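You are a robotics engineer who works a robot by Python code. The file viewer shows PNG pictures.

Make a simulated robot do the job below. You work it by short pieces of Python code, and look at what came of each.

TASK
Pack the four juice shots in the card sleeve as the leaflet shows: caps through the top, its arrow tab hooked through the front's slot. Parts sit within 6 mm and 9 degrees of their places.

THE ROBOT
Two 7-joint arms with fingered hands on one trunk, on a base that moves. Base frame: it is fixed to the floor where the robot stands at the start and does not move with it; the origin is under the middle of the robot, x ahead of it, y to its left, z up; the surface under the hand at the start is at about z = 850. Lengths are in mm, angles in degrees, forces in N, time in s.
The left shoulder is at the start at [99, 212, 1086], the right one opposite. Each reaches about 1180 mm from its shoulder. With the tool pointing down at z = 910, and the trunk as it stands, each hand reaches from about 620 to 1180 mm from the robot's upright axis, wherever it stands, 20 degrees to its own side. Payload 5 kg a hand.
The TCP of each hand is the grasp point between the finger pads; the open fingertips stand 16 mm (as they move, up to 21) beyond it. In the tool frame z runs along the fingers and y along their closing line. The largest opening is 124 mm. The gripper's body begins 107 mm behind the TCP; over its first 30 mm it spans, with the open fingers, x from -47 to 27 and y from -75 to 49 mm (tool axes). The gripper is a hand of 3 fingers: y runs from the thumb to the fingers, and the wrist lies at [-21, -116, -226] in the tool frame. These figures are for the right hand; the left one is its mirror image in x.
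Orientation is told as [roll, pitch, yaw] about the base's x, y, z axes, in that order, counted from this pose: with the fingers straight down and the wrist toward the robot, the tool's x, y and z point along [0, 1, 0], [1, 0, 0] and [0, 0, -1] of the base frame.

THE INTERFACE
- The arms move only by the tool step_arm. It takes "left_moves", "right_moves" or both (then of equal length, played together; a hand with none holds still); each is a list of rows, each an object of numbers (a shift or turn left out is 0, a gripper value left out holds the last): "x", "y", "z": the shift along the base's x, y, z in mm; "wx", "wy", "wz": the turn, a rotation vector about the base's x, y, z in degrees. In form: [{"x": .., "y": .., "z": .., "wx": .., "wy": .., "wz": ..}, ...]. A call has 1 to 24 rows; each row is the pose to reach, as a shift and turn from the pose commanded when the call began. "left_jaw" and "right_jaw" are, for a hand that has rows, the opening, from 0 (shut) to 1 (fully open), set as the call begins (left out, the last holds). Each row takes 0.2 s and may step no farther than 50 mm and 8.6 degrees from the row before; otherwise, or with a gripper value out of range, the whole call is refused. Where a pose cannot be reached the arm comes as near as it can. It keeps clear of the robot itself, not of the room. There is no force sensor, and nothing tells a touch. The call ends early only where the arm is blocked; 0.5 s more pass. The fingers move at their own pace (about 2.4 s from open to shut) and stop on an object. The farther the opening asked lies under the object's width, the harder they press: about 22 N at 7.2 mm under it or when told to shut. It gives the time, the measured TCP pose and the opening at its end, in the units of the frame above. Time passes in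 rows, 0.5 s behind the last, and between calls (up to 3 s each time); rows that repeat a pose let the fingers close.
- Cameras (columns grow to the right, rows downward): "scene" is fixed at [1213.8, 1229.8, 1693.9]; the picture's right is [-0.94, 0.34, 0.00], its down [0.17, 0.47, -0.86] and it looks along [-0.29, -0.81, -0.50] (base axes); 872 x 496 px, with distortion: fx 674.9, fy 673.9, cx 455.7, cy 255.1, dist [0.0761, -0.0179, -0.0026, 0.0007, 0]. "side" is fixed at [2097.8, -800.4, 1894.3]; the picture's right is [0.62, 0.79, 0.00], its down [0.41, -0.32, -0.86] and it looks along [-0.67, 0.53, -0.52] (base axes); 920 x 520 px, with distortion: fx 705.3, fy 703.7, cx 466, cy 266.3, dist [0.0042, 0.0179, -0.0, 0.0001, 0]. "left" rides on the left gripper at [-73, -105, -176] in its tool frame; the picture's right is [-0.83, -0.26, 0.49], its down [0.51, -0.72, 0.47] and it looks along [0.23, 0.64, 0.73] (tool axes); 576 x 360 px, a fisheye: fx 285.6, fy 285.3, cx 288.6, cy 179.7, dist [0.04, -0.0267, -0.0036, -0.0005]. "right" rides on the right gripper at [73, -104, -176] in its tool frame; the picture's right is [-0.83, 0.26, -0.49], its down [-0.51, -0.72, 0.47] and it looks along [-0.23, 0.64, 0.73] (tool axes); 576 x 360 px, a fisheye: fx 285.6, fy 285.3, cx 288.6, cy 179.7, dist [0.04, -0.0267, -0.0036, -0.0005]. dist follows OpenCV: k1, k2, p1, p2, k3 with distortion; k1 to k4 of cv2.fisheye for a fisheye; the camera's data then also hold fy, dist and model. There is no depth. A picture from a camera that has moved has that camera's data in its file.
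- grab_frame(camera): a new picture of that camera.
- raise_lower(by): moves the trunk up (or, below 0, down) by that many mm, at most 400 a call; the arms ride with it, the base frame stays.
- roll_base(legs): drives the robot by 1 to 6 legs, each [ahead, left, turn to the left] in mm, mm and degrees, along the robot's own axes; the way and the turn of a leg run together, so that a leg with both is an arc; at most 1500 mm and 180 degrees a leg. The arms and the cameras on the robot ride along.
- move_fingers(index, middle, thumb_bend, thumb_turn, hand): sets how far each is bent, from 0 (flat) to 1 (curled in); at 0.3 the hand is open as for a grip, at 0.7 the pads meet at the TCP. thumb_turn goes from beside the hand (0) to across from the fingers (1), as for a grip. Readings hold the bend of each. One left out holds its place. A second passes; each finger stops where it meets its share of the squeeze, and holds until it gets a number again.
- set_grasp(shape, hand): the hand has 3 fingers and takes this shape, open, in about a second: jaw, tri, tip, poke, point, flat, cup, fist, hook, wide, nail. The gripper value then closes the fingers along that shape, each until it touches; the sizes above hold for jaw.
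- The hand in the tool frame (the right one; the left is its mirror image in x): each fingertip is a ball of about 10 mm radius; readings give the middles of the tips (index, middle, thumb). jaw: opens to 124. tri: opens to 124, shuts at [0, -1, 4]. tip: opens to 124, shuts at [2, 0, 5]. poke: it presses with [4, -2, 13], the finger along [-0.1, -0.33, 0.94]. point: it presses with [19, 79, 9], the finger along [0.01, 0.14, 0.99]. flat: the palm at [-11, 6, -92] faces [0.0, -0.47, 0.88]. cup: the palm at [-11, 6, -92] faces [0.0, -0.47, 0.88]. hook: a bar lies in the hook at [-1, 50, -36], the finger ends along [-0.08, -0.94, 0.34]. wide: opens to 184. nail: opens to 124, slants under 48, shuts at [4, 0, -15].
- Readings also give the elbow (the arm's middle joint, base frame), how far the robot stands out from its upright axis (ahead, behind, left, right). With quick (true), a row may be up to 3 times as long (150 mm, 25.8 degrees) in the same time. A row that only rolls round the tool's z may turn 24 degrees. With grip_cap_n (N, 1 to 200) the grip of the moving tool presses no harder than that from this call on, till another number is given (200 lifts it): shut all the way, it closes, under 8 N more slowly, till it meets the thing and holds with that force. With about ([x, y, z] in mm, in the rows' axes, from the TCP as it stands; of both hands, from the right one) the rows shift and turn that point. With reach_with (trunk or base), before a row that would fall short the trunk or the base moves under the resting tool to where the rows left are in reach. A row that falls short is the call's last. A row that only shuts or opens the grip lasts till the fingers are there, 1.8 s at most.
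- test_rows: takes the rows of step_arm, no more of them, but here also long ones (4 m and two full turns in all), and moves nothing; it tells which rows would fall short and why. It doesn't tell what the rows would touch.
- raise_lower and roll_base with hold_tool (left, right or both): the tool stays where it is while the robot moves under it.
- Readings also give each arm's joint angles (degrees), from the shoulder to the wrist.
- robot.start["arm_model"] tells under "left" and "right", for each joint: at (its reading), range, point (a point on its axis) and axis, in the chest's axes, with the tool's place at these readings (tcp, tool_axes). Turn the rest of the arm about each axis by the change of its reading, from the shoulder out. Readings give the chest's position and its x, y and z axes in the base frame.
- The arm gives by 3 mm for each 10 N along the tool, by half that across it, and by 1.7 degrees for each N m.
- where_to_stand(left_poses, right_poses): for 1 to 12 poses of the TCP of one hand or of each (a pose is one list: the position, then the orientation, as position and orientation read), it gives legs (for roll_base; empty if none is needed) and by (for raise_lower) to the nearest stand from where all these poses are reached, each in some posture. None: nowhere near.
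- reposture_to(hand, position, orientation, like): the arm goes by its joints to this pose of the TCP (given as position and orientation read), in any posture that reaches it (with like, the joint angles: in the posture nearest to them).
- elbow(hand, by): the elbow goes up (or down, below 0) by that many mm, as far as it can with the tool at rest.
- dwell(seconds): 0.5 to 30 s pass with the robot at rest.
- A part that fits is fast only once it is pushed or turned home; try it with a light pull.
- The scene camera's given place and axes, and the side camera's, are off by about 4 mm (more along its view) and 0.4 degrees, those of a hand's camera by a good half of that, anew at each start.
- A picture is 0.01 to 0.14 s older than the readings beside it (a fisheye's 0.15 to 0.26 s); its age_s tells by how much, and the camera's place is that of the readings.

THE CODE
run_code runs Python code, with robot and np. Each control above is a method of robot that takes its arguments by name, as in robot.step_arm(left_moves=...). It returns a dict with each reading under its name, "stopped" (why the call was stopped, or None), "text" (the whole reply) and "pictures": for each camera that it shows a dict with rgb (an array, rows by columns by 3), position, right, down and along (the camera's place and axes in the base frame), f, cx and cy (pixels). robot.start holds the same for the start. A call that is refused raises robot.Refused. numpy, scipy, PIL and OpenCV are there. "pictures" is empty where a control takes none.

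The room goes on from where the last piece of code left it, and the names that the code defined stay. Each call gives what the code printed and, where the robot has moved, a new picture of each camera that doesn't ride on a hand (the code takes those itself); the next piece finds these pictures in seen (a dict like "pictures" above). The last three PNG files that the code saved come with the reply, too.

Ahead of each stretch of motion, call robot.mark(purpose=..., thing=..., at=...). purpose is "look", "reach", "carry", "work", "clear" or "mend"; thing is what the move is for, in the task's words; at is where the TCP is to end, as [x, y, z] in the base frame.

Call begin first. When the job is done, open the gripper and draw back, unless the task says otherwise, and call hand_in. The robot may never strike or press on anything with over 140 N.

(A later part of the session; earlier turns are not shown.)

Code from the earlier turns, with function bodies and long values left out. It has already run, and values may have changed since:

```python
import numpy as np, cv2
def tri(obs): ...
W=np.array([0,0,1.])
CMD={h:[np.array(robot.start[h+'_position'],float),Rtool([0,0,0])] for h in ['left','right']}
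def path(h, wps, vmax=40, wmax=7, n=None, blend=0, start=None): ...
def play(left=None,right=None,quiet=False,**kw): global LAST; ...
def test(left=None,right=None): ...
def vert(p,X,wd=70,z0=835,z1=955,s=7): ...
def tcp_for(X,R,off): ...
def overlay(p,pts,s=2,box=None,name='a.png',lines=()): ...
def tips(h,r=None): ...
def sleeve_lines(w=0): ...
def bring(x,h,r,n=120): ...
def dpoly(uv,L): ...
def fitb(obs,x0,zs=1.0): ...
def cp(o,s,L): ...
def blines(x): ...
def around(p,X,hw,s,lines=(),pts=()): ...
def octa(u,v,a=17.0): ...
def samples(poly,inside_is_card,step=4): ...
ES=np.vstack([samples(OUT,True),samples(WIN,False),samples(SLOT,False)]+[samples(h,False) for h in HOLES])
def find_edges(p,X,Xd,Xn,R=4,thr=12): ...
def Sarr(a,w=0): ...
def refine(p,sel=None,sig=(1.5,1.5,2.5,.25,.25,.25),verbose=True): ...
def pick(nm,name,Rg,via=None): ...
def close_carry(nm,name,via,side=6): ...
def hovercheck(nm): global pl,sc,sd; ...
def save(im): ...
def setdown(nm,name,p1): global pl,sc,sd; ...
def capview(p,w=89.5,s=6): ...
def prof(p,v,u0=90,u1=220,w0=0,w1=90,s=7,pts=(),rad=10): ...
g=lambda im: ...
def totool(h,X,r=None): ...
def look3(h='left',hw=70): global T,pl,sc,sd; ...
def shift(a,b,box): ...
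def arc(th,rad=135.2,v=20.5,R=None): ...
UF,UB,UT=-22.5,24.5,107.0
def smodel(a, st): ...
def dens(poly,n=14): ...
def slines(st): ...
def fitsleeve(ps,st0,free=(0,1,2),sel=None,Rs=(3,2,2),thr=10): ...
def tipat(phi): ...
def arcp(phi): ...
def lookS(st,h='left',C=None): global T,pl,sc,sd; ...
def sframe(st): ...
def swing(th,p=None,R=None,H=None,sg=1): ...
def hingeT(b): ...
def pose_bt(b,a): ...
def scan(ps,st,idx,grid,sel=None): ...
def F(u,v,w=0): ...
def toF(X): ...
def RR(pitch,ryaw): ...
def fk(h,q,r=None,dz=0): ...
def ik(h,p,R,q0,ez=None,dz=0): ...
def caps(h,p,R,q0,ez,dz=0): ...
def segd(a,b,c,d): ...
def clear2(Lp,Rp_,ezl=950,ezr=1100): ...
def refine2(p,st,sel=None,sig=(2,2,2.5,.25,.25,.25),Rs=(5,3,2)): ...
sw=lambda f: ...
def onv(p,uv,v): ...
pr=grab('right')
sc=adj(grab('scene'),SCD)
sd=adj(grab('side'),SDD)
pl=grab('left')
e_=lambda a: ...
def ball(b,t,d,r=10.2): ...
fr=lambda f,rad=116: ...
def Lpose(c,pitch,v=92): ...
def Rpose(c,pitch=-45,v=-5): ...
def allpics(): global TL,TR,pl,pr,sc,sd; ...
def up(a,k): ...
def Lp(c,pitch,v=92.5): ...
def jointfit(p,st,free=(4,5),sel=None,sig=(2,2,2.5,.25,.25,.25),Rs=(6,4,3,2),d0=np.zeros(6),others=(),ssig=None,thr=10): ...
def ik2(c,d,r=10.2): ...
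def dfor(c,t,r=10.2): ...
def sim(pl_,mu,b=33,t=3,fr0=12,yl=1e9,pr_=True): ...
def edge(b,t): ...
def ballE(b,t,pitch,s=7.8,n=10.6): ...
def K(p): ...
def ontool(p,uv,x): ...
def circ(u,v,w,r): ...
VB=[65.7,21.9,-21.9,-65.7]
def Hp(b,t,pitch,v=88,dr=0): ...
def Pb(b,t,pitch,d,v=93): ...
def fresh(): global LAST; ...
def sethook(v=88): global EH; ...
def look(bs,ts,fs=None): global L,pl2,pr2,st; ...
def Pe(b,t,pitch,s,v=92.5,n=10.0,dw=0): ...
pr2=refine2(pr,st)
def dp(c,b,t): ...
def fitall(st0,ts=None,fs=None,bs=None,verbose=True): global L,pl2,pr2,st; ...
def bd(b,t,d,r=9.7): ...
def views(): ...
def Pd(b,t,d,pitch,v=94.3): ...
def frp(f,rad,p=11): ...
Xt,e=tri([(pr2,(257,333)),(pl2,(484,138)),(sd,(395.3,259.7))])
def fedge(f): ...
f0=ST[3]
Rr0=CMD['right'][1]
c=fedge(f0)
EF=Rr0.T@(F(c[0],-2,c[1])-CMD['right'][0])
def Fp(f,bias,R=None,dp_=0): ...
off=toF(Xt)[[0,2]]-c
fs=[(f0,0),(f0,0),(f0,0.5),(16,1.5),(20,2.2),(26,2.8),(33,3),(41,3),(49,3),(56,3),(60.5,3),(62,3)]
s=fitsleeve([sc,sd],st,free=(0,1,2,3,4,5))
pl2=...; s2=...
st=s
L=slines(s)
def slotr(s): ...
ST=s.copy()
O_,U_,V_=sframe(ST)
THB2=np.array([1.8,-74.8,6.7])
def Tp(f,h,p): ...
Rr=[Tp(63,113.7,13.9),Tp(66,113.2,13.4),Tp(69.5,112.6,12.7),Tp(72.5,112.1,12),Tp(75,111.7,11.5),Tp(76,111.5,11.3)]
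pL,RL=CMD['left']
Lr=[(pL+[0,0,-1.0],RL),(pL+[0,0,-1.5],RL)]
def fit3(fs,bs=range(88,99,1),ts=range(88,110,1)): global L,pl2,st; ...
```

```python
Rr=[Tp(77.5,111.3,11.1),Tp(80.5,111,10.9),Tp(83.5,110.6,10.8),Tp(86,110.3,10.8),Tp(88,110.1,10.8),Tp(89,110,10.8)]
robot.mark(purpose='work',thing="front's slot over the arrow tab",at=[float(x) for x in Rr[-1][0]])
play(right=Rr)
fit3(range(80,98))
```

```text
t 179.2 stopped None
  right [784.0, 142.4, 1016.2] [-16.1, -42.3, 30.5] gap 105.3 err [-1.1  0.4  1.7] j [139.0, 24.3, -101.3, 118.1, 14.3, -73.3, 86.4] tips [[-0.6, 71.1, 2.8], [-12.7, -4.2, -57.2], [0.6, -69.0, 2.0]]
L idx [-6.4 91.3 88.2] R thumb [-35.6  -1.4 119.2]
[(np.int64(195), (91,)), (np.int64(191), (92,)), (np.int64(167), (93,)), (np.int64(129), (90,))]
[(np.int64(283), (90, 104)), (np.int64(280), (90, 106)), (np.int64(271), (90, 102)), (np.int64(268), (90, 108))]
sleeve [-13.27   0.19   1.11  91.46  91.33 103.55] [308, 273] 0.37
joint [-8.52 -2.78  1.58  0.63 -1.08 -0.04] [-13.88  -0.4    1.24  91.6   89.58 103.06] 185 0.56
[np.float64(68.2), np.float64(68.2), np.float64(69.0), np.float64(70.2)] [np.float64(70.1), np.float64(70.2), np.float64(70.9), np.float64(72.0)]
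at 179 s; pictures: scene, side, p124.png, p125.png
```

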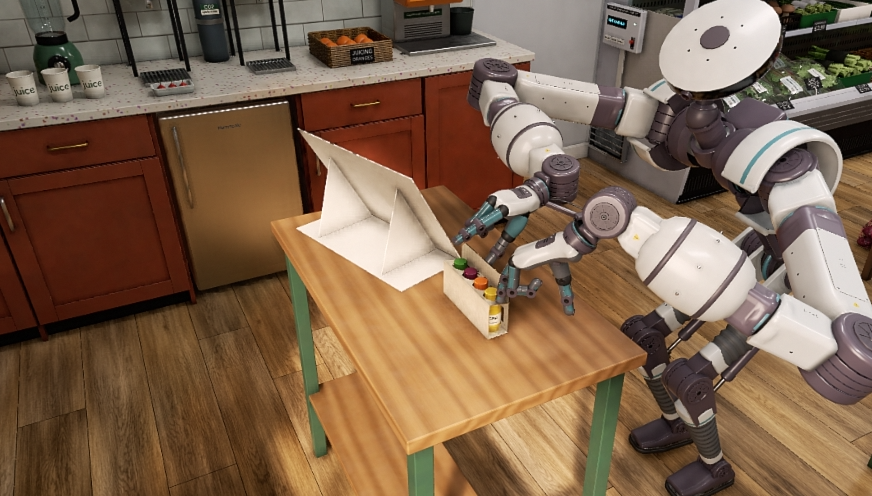

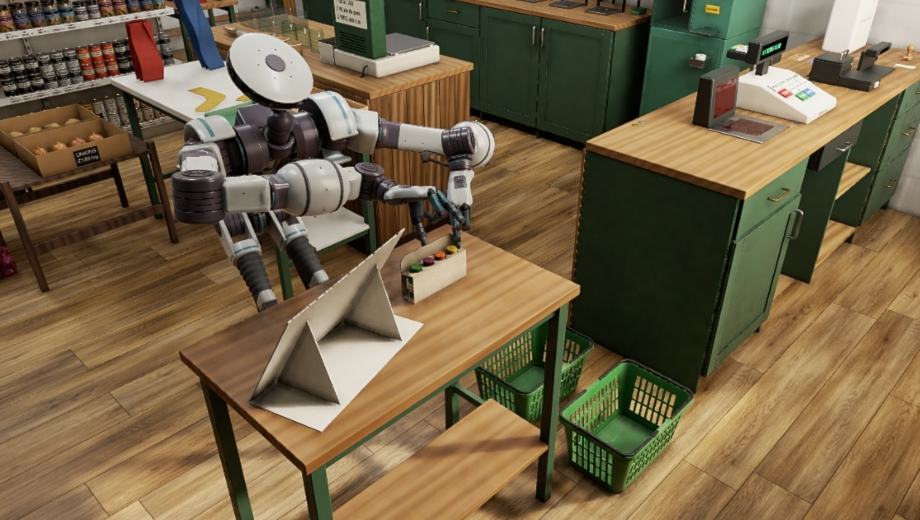

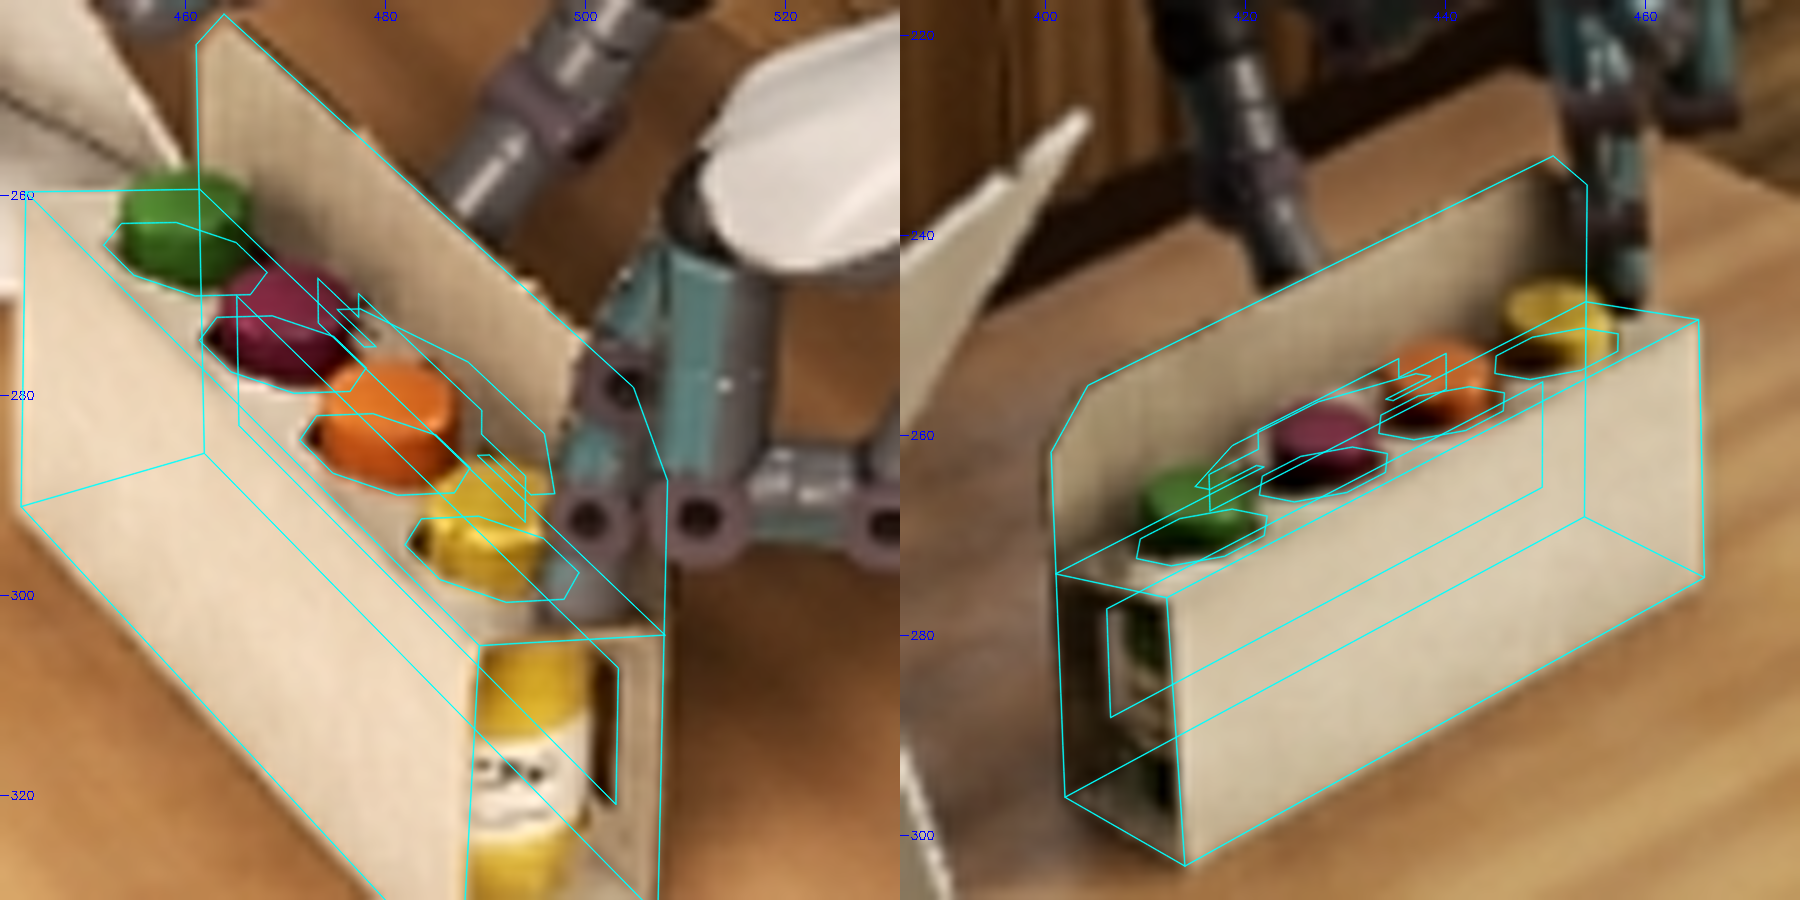

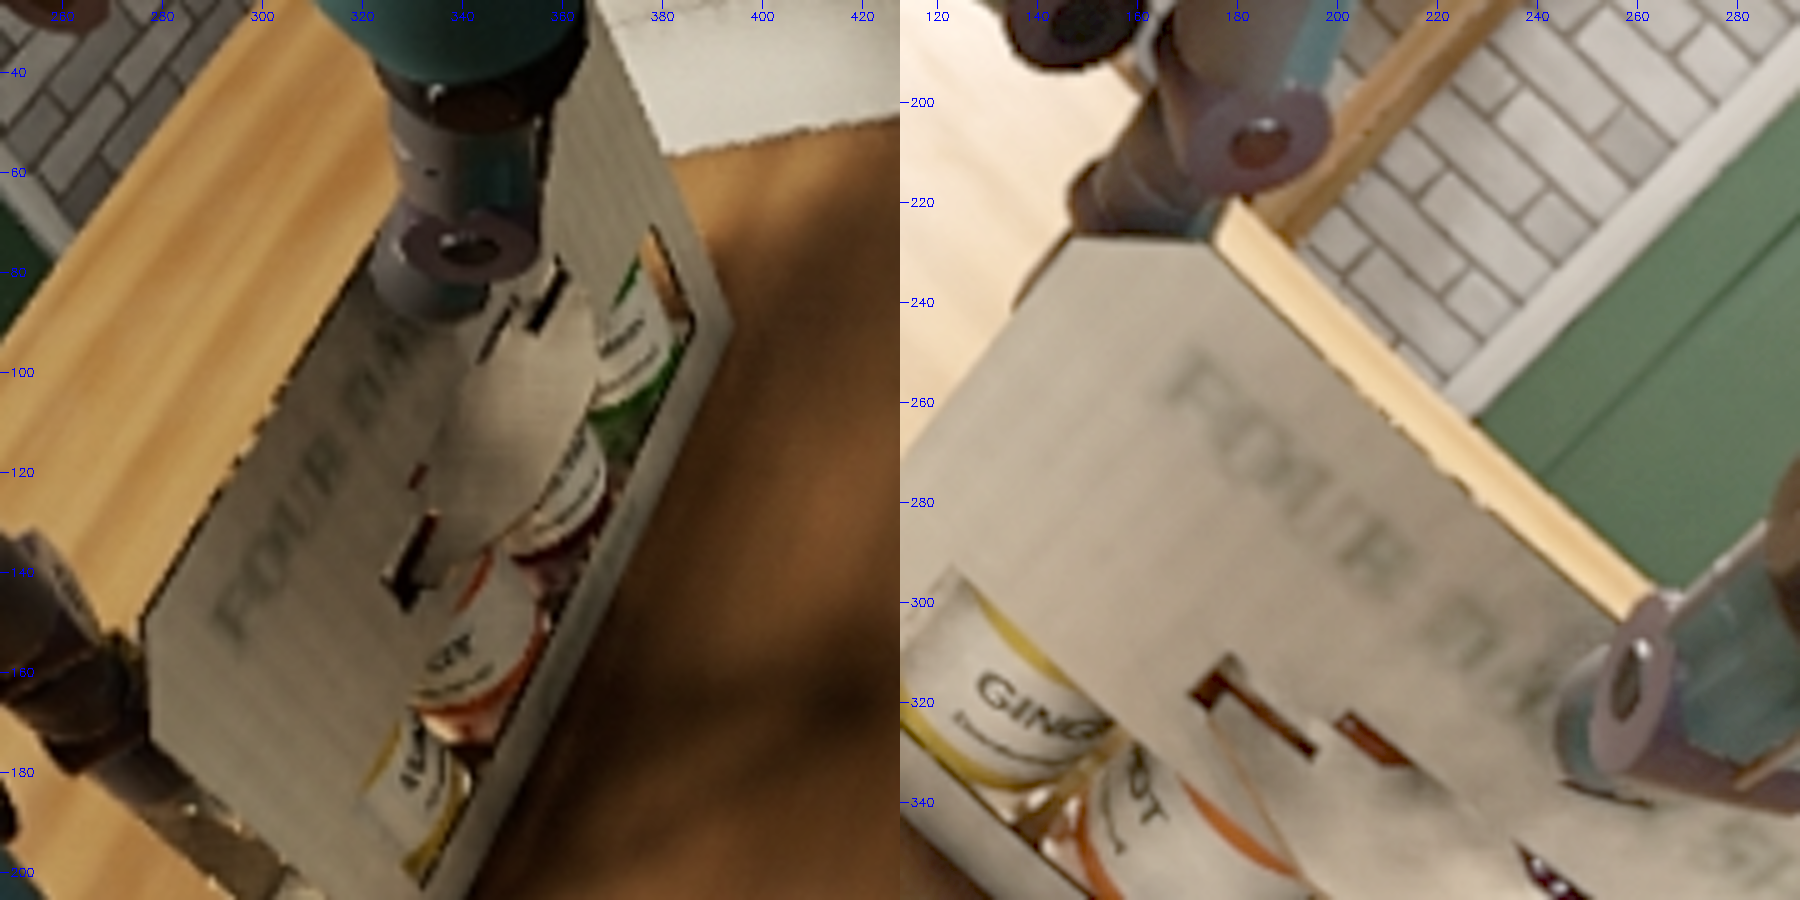

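```python
pL,RL=CMD['left']
Lr=[(pL+du*U_+dv*V_+dw*W,RL) for du,dv,dw in ((-.4,0,2),(-.9,0,4.5),(-1,0,7),(-.5,0,10),(1.5,.5,14),(3,1,17))]
robot.mark(purpose='work',thing='arrow tab up into the narrow slot',at=[float(x) for x in Lr[-1][0]])
play(left=Lr)
fit3(range(82,100),bs=range(82,99),ts=range(76,110))
```

```text
t 181.3 stopped None
  left [710.6, 255.3, 957.2] [1.2, -1.5, -30.8] gap 121.4 err [2.2 0.  1.5] j [98.1, 61.2, -42.9, 118.0, 74.8, -79.2, 17.8] tips [[-9.3, 64.4, 4.6], [12.1, -3.6, -57.2], [0.0, -71.9, 1.6]]
L idx [ -1.7  91.8 105.1] R thumb [-32.5  -0.4 119.8]
[(np.int64(186), (93,)), (np.int64(173), (92,)), (np.int64(168), (94,)), (np.int64(116), (95,))]
[(np.int64(295), (90, 86)), (np.int64(293), (90, 82)), (np.int64(285), (90, 84)), (np.int64(283), (90, 88))]
sleeve [-12.06   0.29   1.32  92.27  89.82  89.2 ] [294, 262] 0.26
joint [-2.71 10.29 10.08 -1.63 -0.08  0.  ] [-12.06   0.26   1.34  92.27  89.79  89.43] 205 0.38
[np.float64(85.9), np.float64(84.7), np.float64(83.7), np.float64(83.3)] [np.float64(85.7), np.float64(84.4), np.float64(83.5), np.float64(83.2)]
at 182 s; pictures: scene, side, p126.png, p127.png
```

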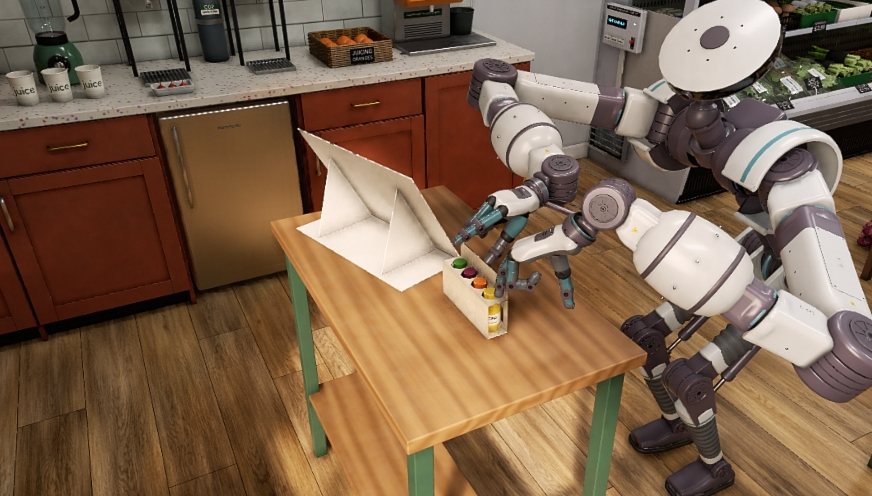

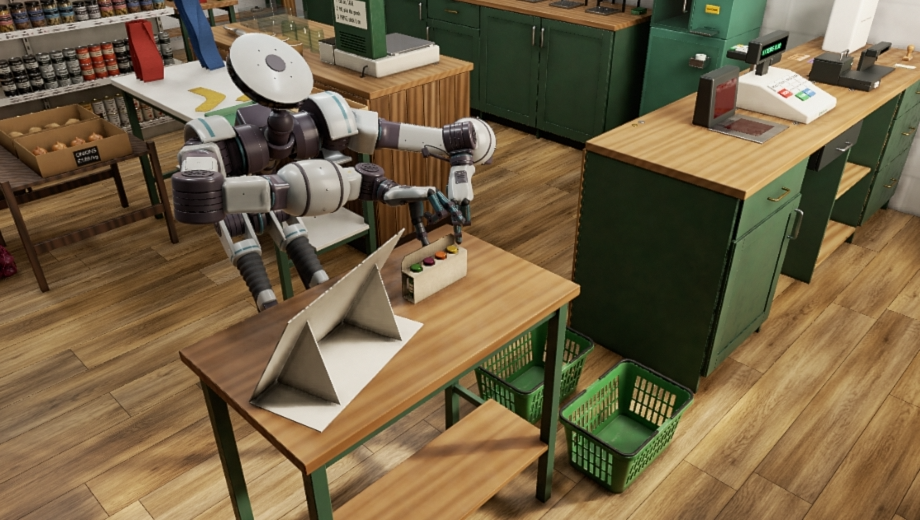

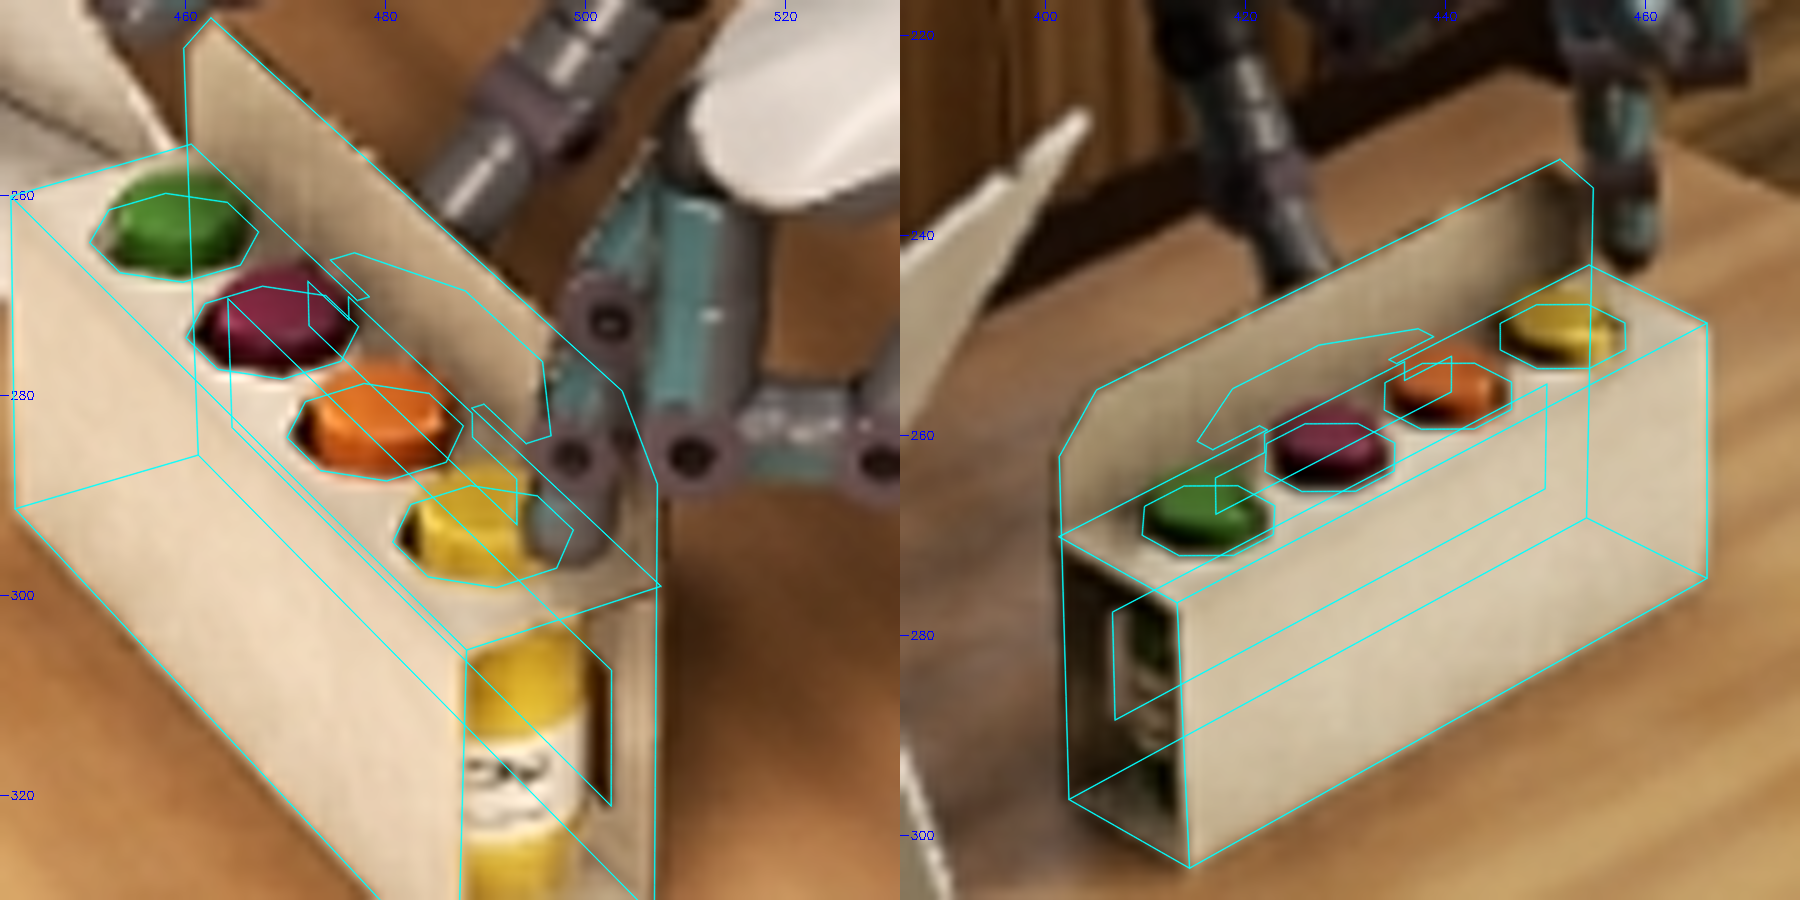

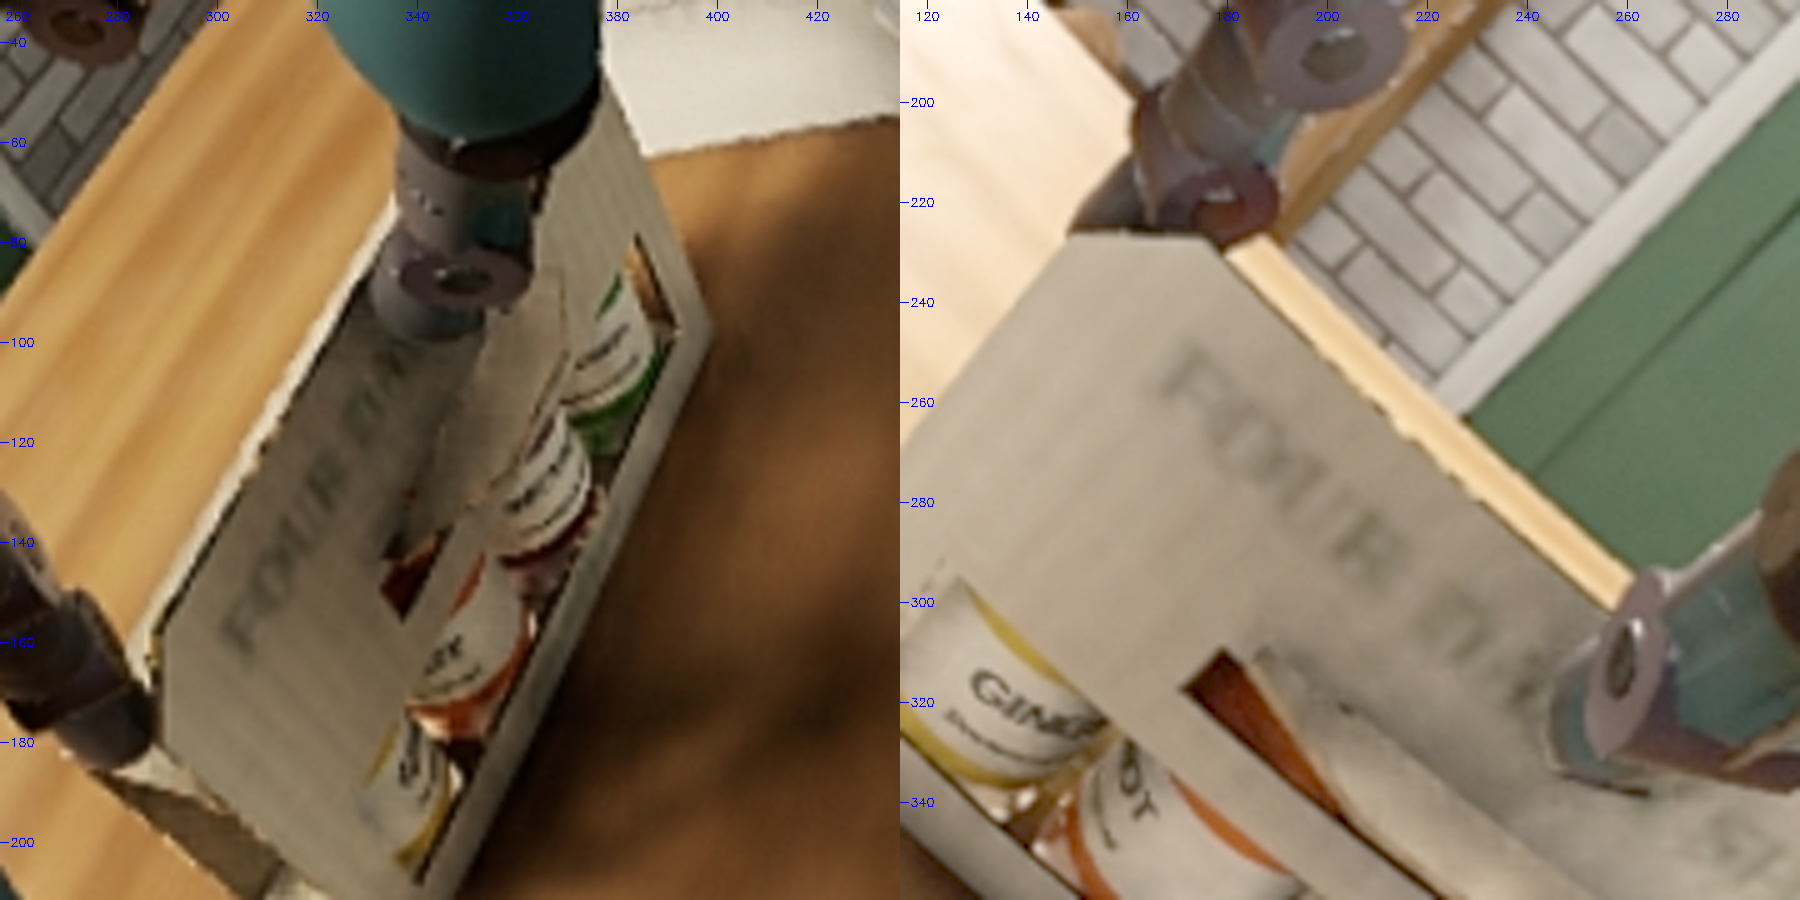

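```python
pL,RL=CMD['left']; pR,RRt=CMD['right']
Rr=[(pR+du*U_+dw*W,RRt) for du,dw in ((-2,0),(-5,.5),(-9,1),(-15,3),(-24,7),(-32,11))]
Lr=[(pL+du*U_+dv*V_+dw*W,RL) for du,dv,dw in ((.5,1,3),(1,3,9),(1.5,6,17),(2,10,26),(2,15,35),(2,18,40))]
robot.mark(purpose='clear',thing='card sleeve',at=[float(x) for x in Rr[-1][0]])
play(left=Lr,right=Rr)
fit3(range(70,100),bs=range(80,105),ts=range(70,105))
```

```text
t 183.3 stopped None
  left [708.3, 273.7, 997.0] [1.1, -1.7, -31.0] gap 121.4 err [0.5 0.3 1.3] j [101.1, 61.6, -40.9, 116.1, 78.3, -82.3, 15.9] tips [[-9.3, 64.4, 4.6], [12.1, -3.6, -57.2], [0.0, -71.9, 1.6]]
  right [755.3, 138.1, 1024.8] [-16.1, -42.5, 30.4] gap 110.6 err [ 1.9  0.7 -0.7] j [140.1, 25.0, -100.6, 122.3, 15.4, -76.7, 86.8] tips [[-0.6, 71.1, 2.8], [-12.7, -4.2, -57.2], [0.4, -72.7, 1.7]]
L idx [ -1.4 110.2 145.1] R thumb [-67.2  -2.5 125.4]
[(np.int64(186), (87,)), (np.int64(184), (86,)), (np.int64(160), (88,)), (np.int64(116), (89,))]
[(np.int64(317), (94, 84)), (np.int64(314), (94, 82)), (np.int64(307), (94, 86)), (np.int64(289), (92, 86))]
sleeve [-12.27   0.02   1.35  86.9   93.72  85.76] [309, 267] 0.25
joint [-8.36  0.65 -1.25 -0.06 -0.5   0.23] [-12.2    0.04   1.37  86.83  93.76  85.62] 200 0.36
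[np.float64(86.7), np.float64(85.1), np.float64(83.7), np.float64(83.0)] [np.float64(86.8), np.float64(85.2), np.float64(83.8), np.float64(83.1)]
at 184 s; pictures: scene, side, p128.png, p129.png
```

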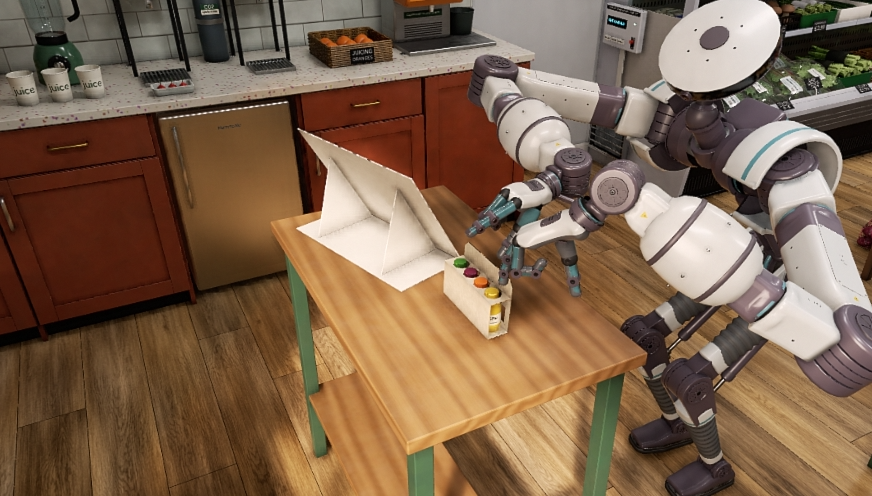

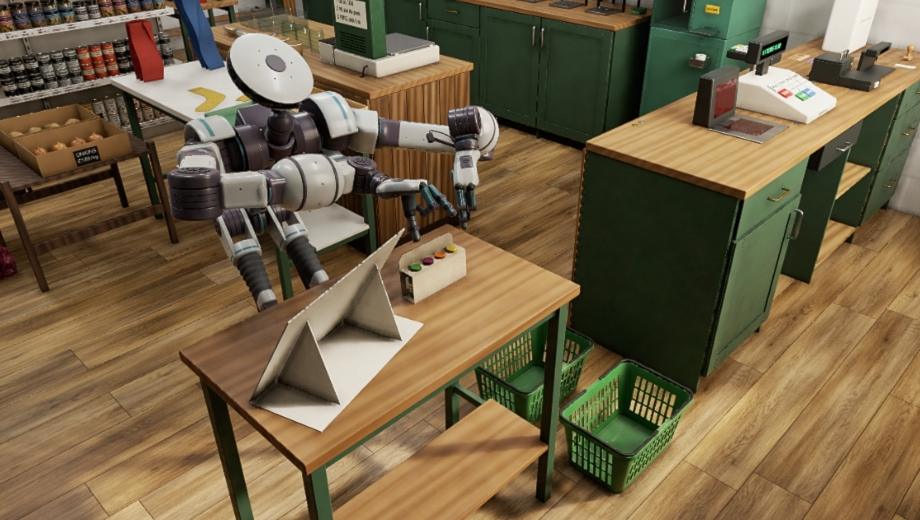

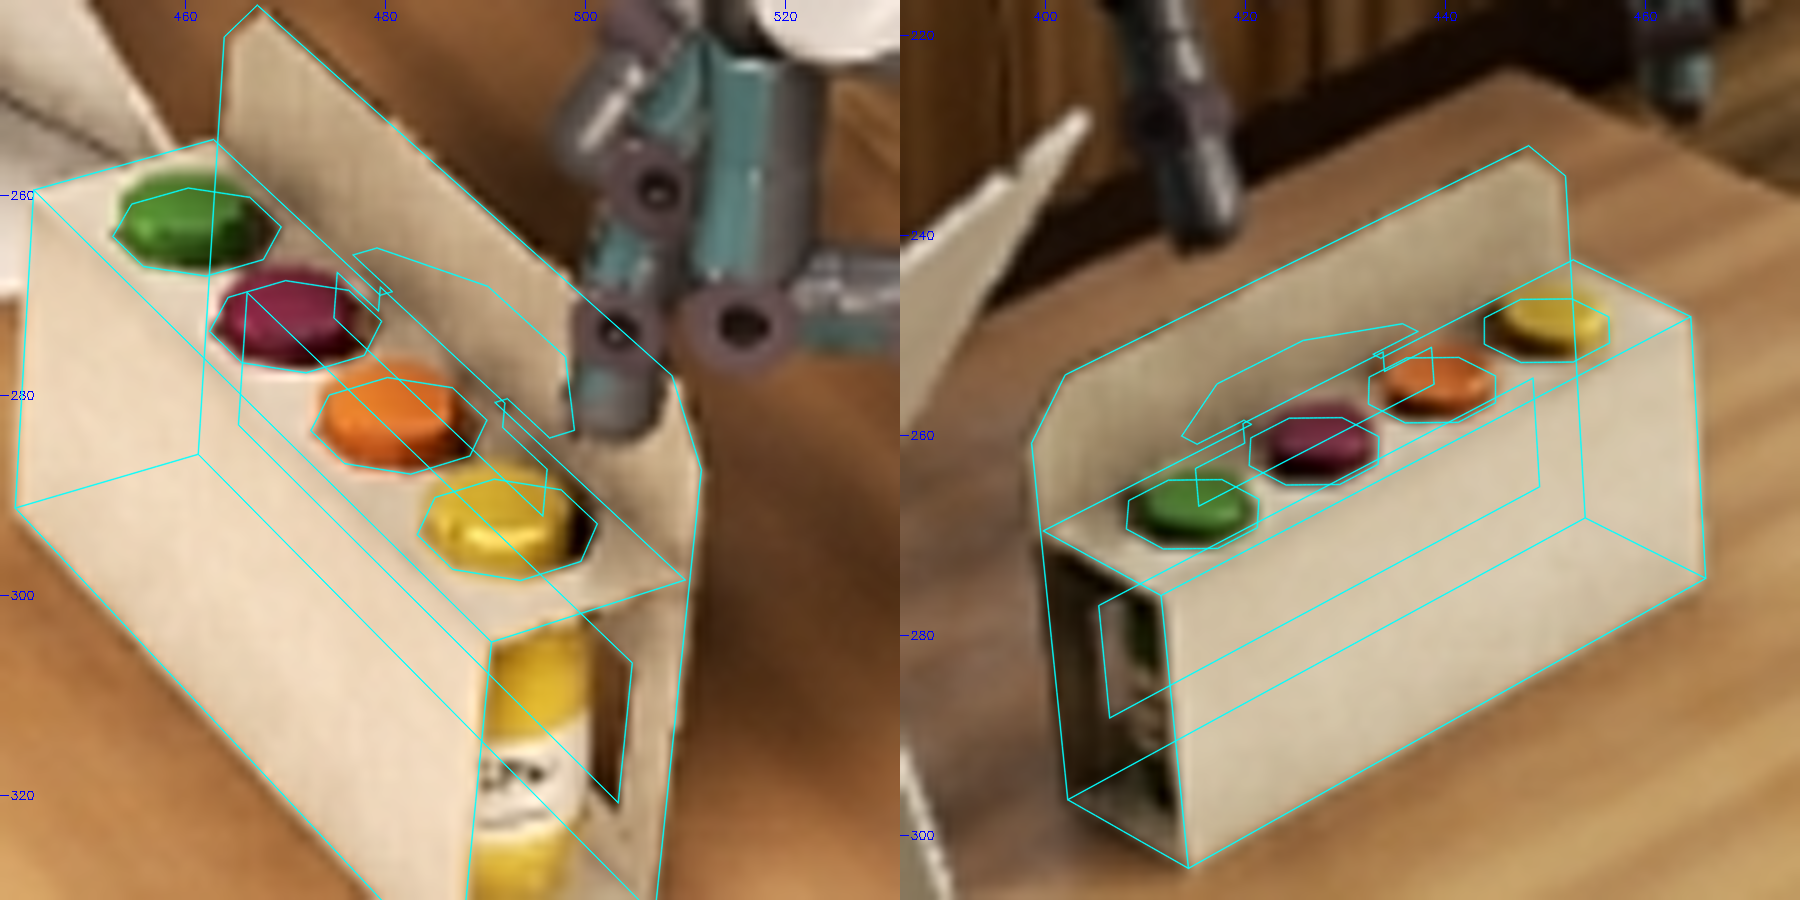

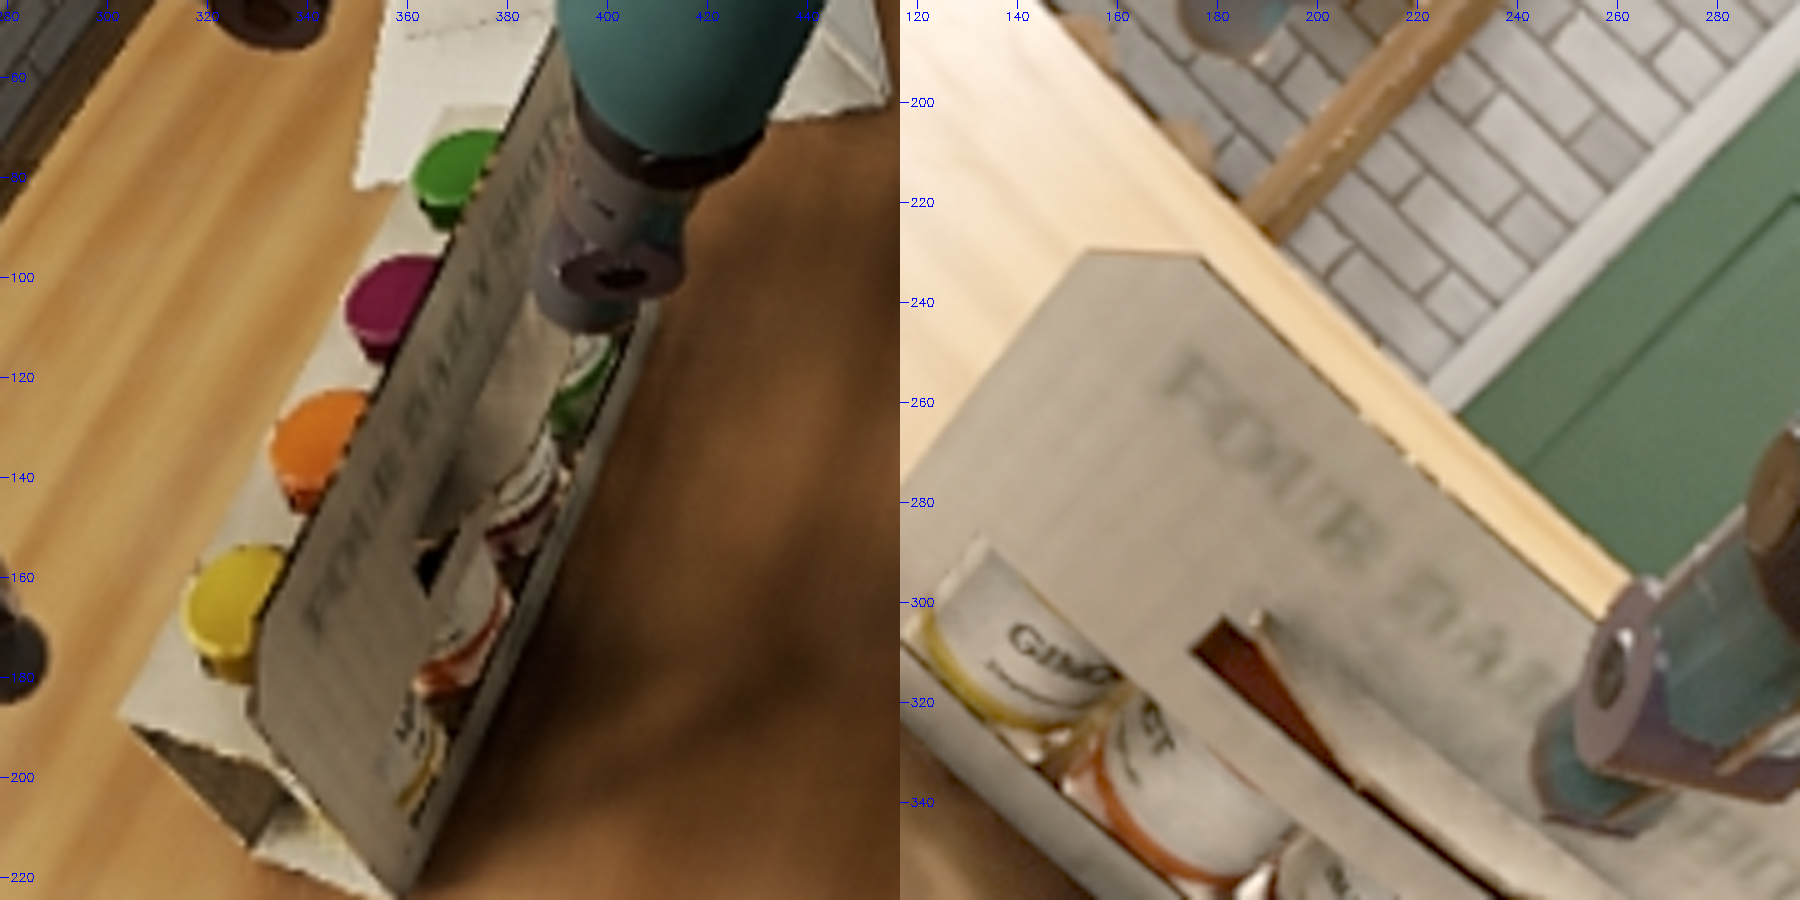

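```python
allpics()
s=fitsleeve([sc,sd],st,free=(0,1,2,3,4,5))
ST=s.copy(); O_,U_,V_=sframe(ST); L=slines(s)
pl2=refine2(pl,s,sel=(ES[:,0]<UF)|((ES[:,0]>UT)&(np.abs(ES[:,1])>90)),Rs=(6,4,2)); pr2=refine2(pr,s,sel=ES[:,0]<UF)
for u0 in (0,):
    C=[circ(u0,v,89.5,13.8) for v in VB]; Bt=[circ(u0,v,h,20) for v in (VB[0],VB[3]) for h in (3,58)]
    save(np.hstack([around(sc,F(0,20,55),45,10,lines=C+Bt),around(sd,F(0,-10,60),45,10,lines=C+Bt)]))
    save(np.hstack([around(pl2,F(-10,10,75),90,5,lines=C+L),around(sc,F(0,20,55),45,10)]))
```

```text
L idx [ -1.4 110.2 145.1] R thumb [-67.2  -2.5 125.4]
sleeve [-12.34   0.03   1.39  86.95  93.69  85.81] [320, 268] 0.25
refine [-7.21  0.8  -6.99 -0.06 -0.05  0.15  0.12] 129 0.19
refine [ 1.44 -3.82 -2.6  -0.07 -0.13  0.02 -0.33] 81 0.18
at 186 s; pictures: p130.png, p131.png
```

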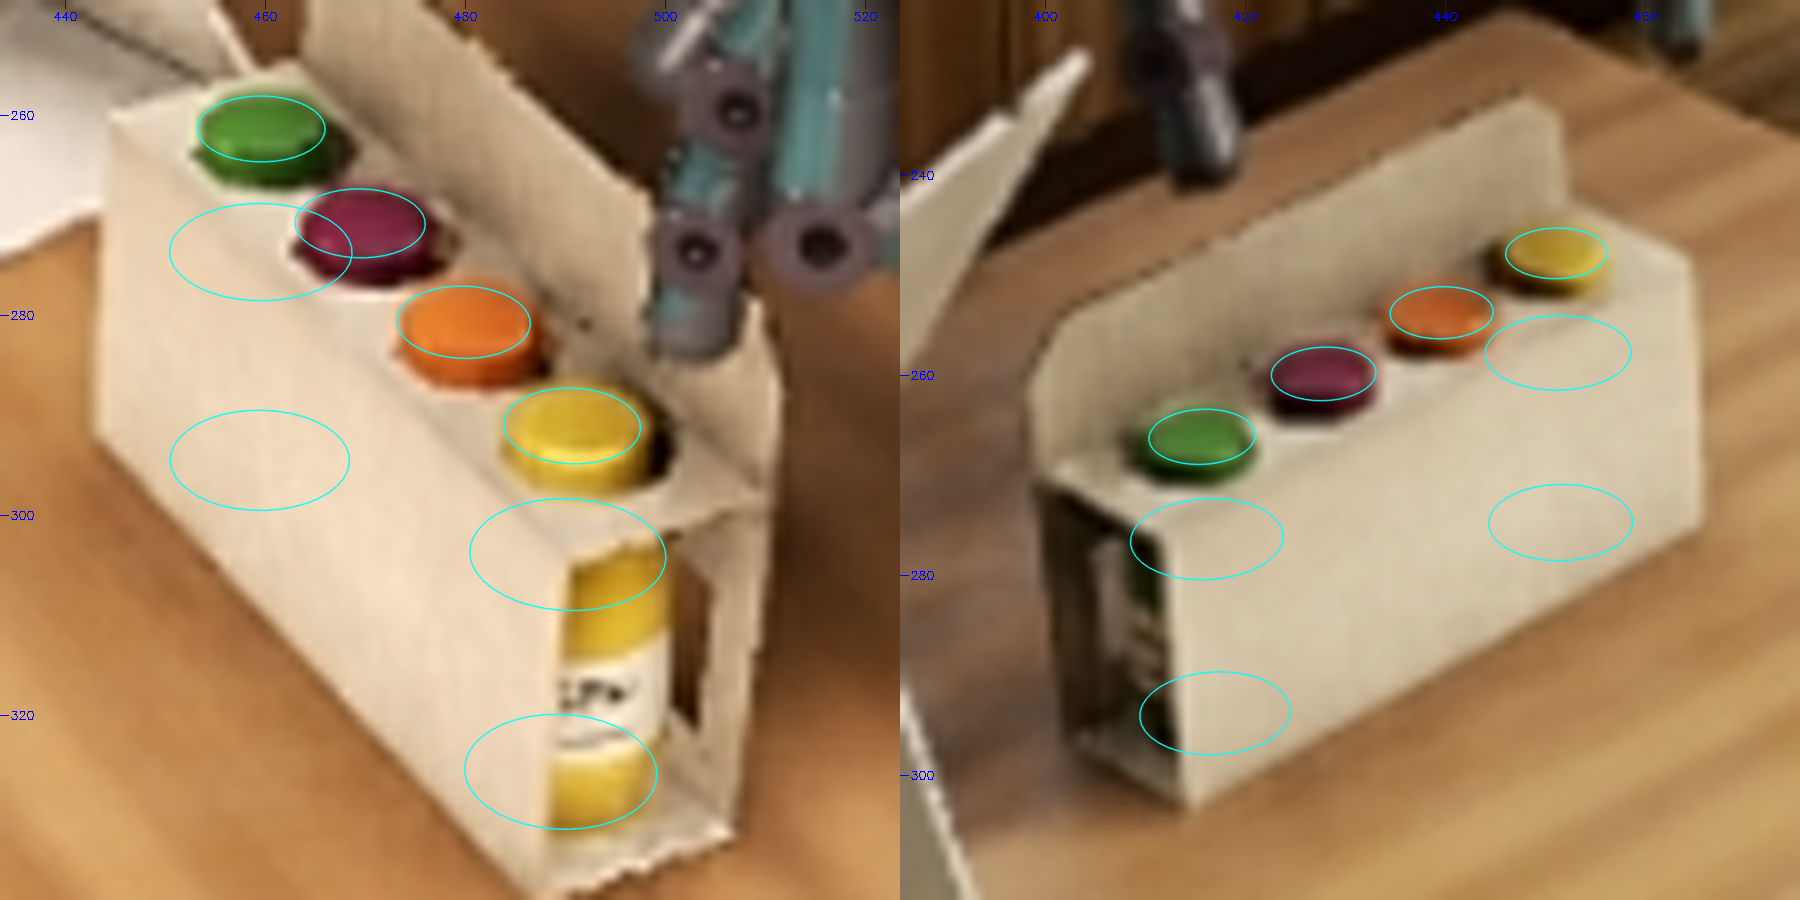

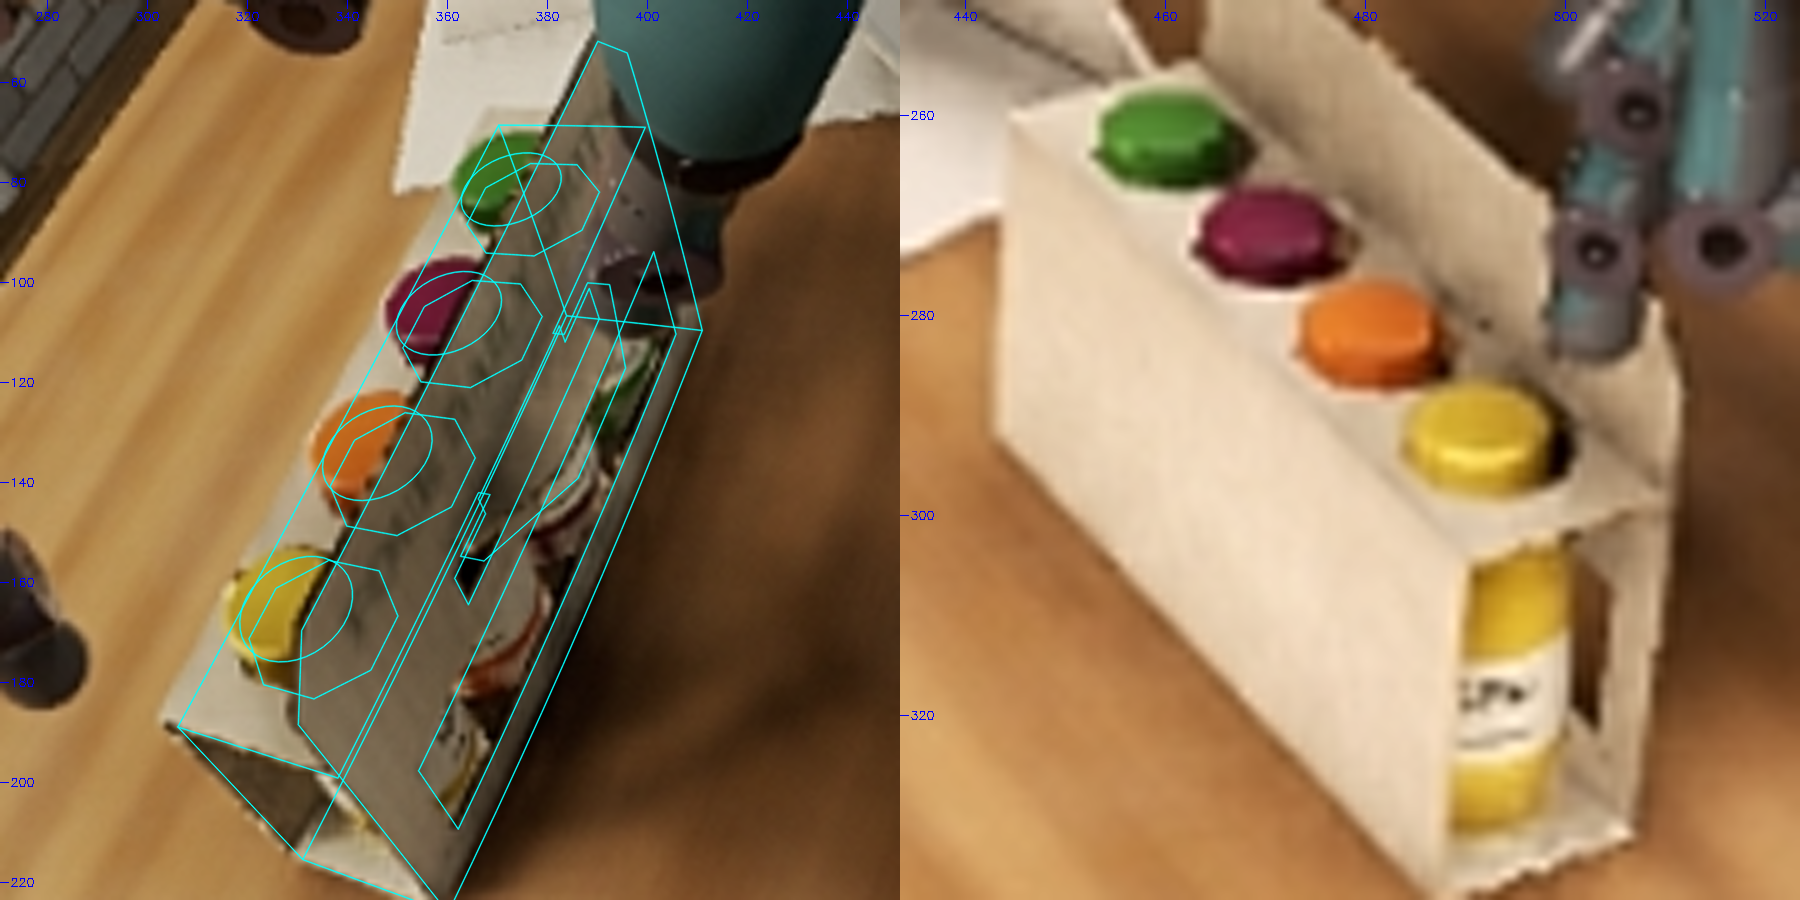

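```python
pL,RL=CMD['left']; pR,RRt=CMD['right']
PL=(pL-50*U_+70*V_+70*W,RL); PR=(pR-100*U_-15*V_+60*W,RRt)
print(clear2(PL,PR)[0])
Lr=path('left',[PL],n=7); Rr=path('right',[PR],n=7)
tx=test(left=Lr,right=Rr); print(tx[:200]); assert 'every row is in reach' in tx
robot.mark(purpose='clear',thing='card sleeve',at=[float(x) for x in PR[0]])
play(left=Lr,right=Rr,left_jaw=1.0,right_jaw=1.0)
allpics()
s=fitsleeve([sc,sd],st,free=(0,1,2,3,4,5))
save(np.hstack([around(sc,F(0,20,55),60,7),around(sd,F(0,-10,60),60,7)]))
save(np.hstack([g(around(pl,F(-20,0,70),75,6)),g(around(pr,F(-20,10,70),75,6))]))
```

```text
[(170, 'palm', 'palm'), (195, 'cam', 'palm')]
every row is in reach
left fingertips at the last pose, as now bent (base frame): [[699.0, 295.0, 1063.0], [650.0, 348.0, 1123.0], [587.0, 372.0, 1062.0]]
right fingertips at the last pose, as now ben
t 189.6 stopped None
  left [648.2, 336.6, 1065.0] [1.2, -1.7, -31.0] gap 111.5 err [ 0.1  1.3 -0.7] j [102.8, 70.5, -34.4, 118.1, 89.0, -85.7, 12.6] tips [[-0.4, 71.6, 3.1], [12.1, -3.6, -57.2], [0.0, -71.9, 1.6]]
  right [657.0, 108.6, 1084.3] [-16.1, -42.5, 30.4] gap 110.6 err [ 0.3  0.7 -1.2] j [146.1, 28.1, -95.4, 135.2, 24.2, -86.2, 87.0] tips [[-0.6, 71.1, 2.8], [-12.7, -4.2, -57.2], [0.4, -72.7, 1.7]]
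L idx [-40.4 183.6 215. ] R thumb [-168.8  -17.2  184.9]
sleeve [-12.26   0.07   1.35  86.89  93.74  85.78] [310, 272] 0.25
at 190 s; pictures: scene, side, p132.png, p133.png
```

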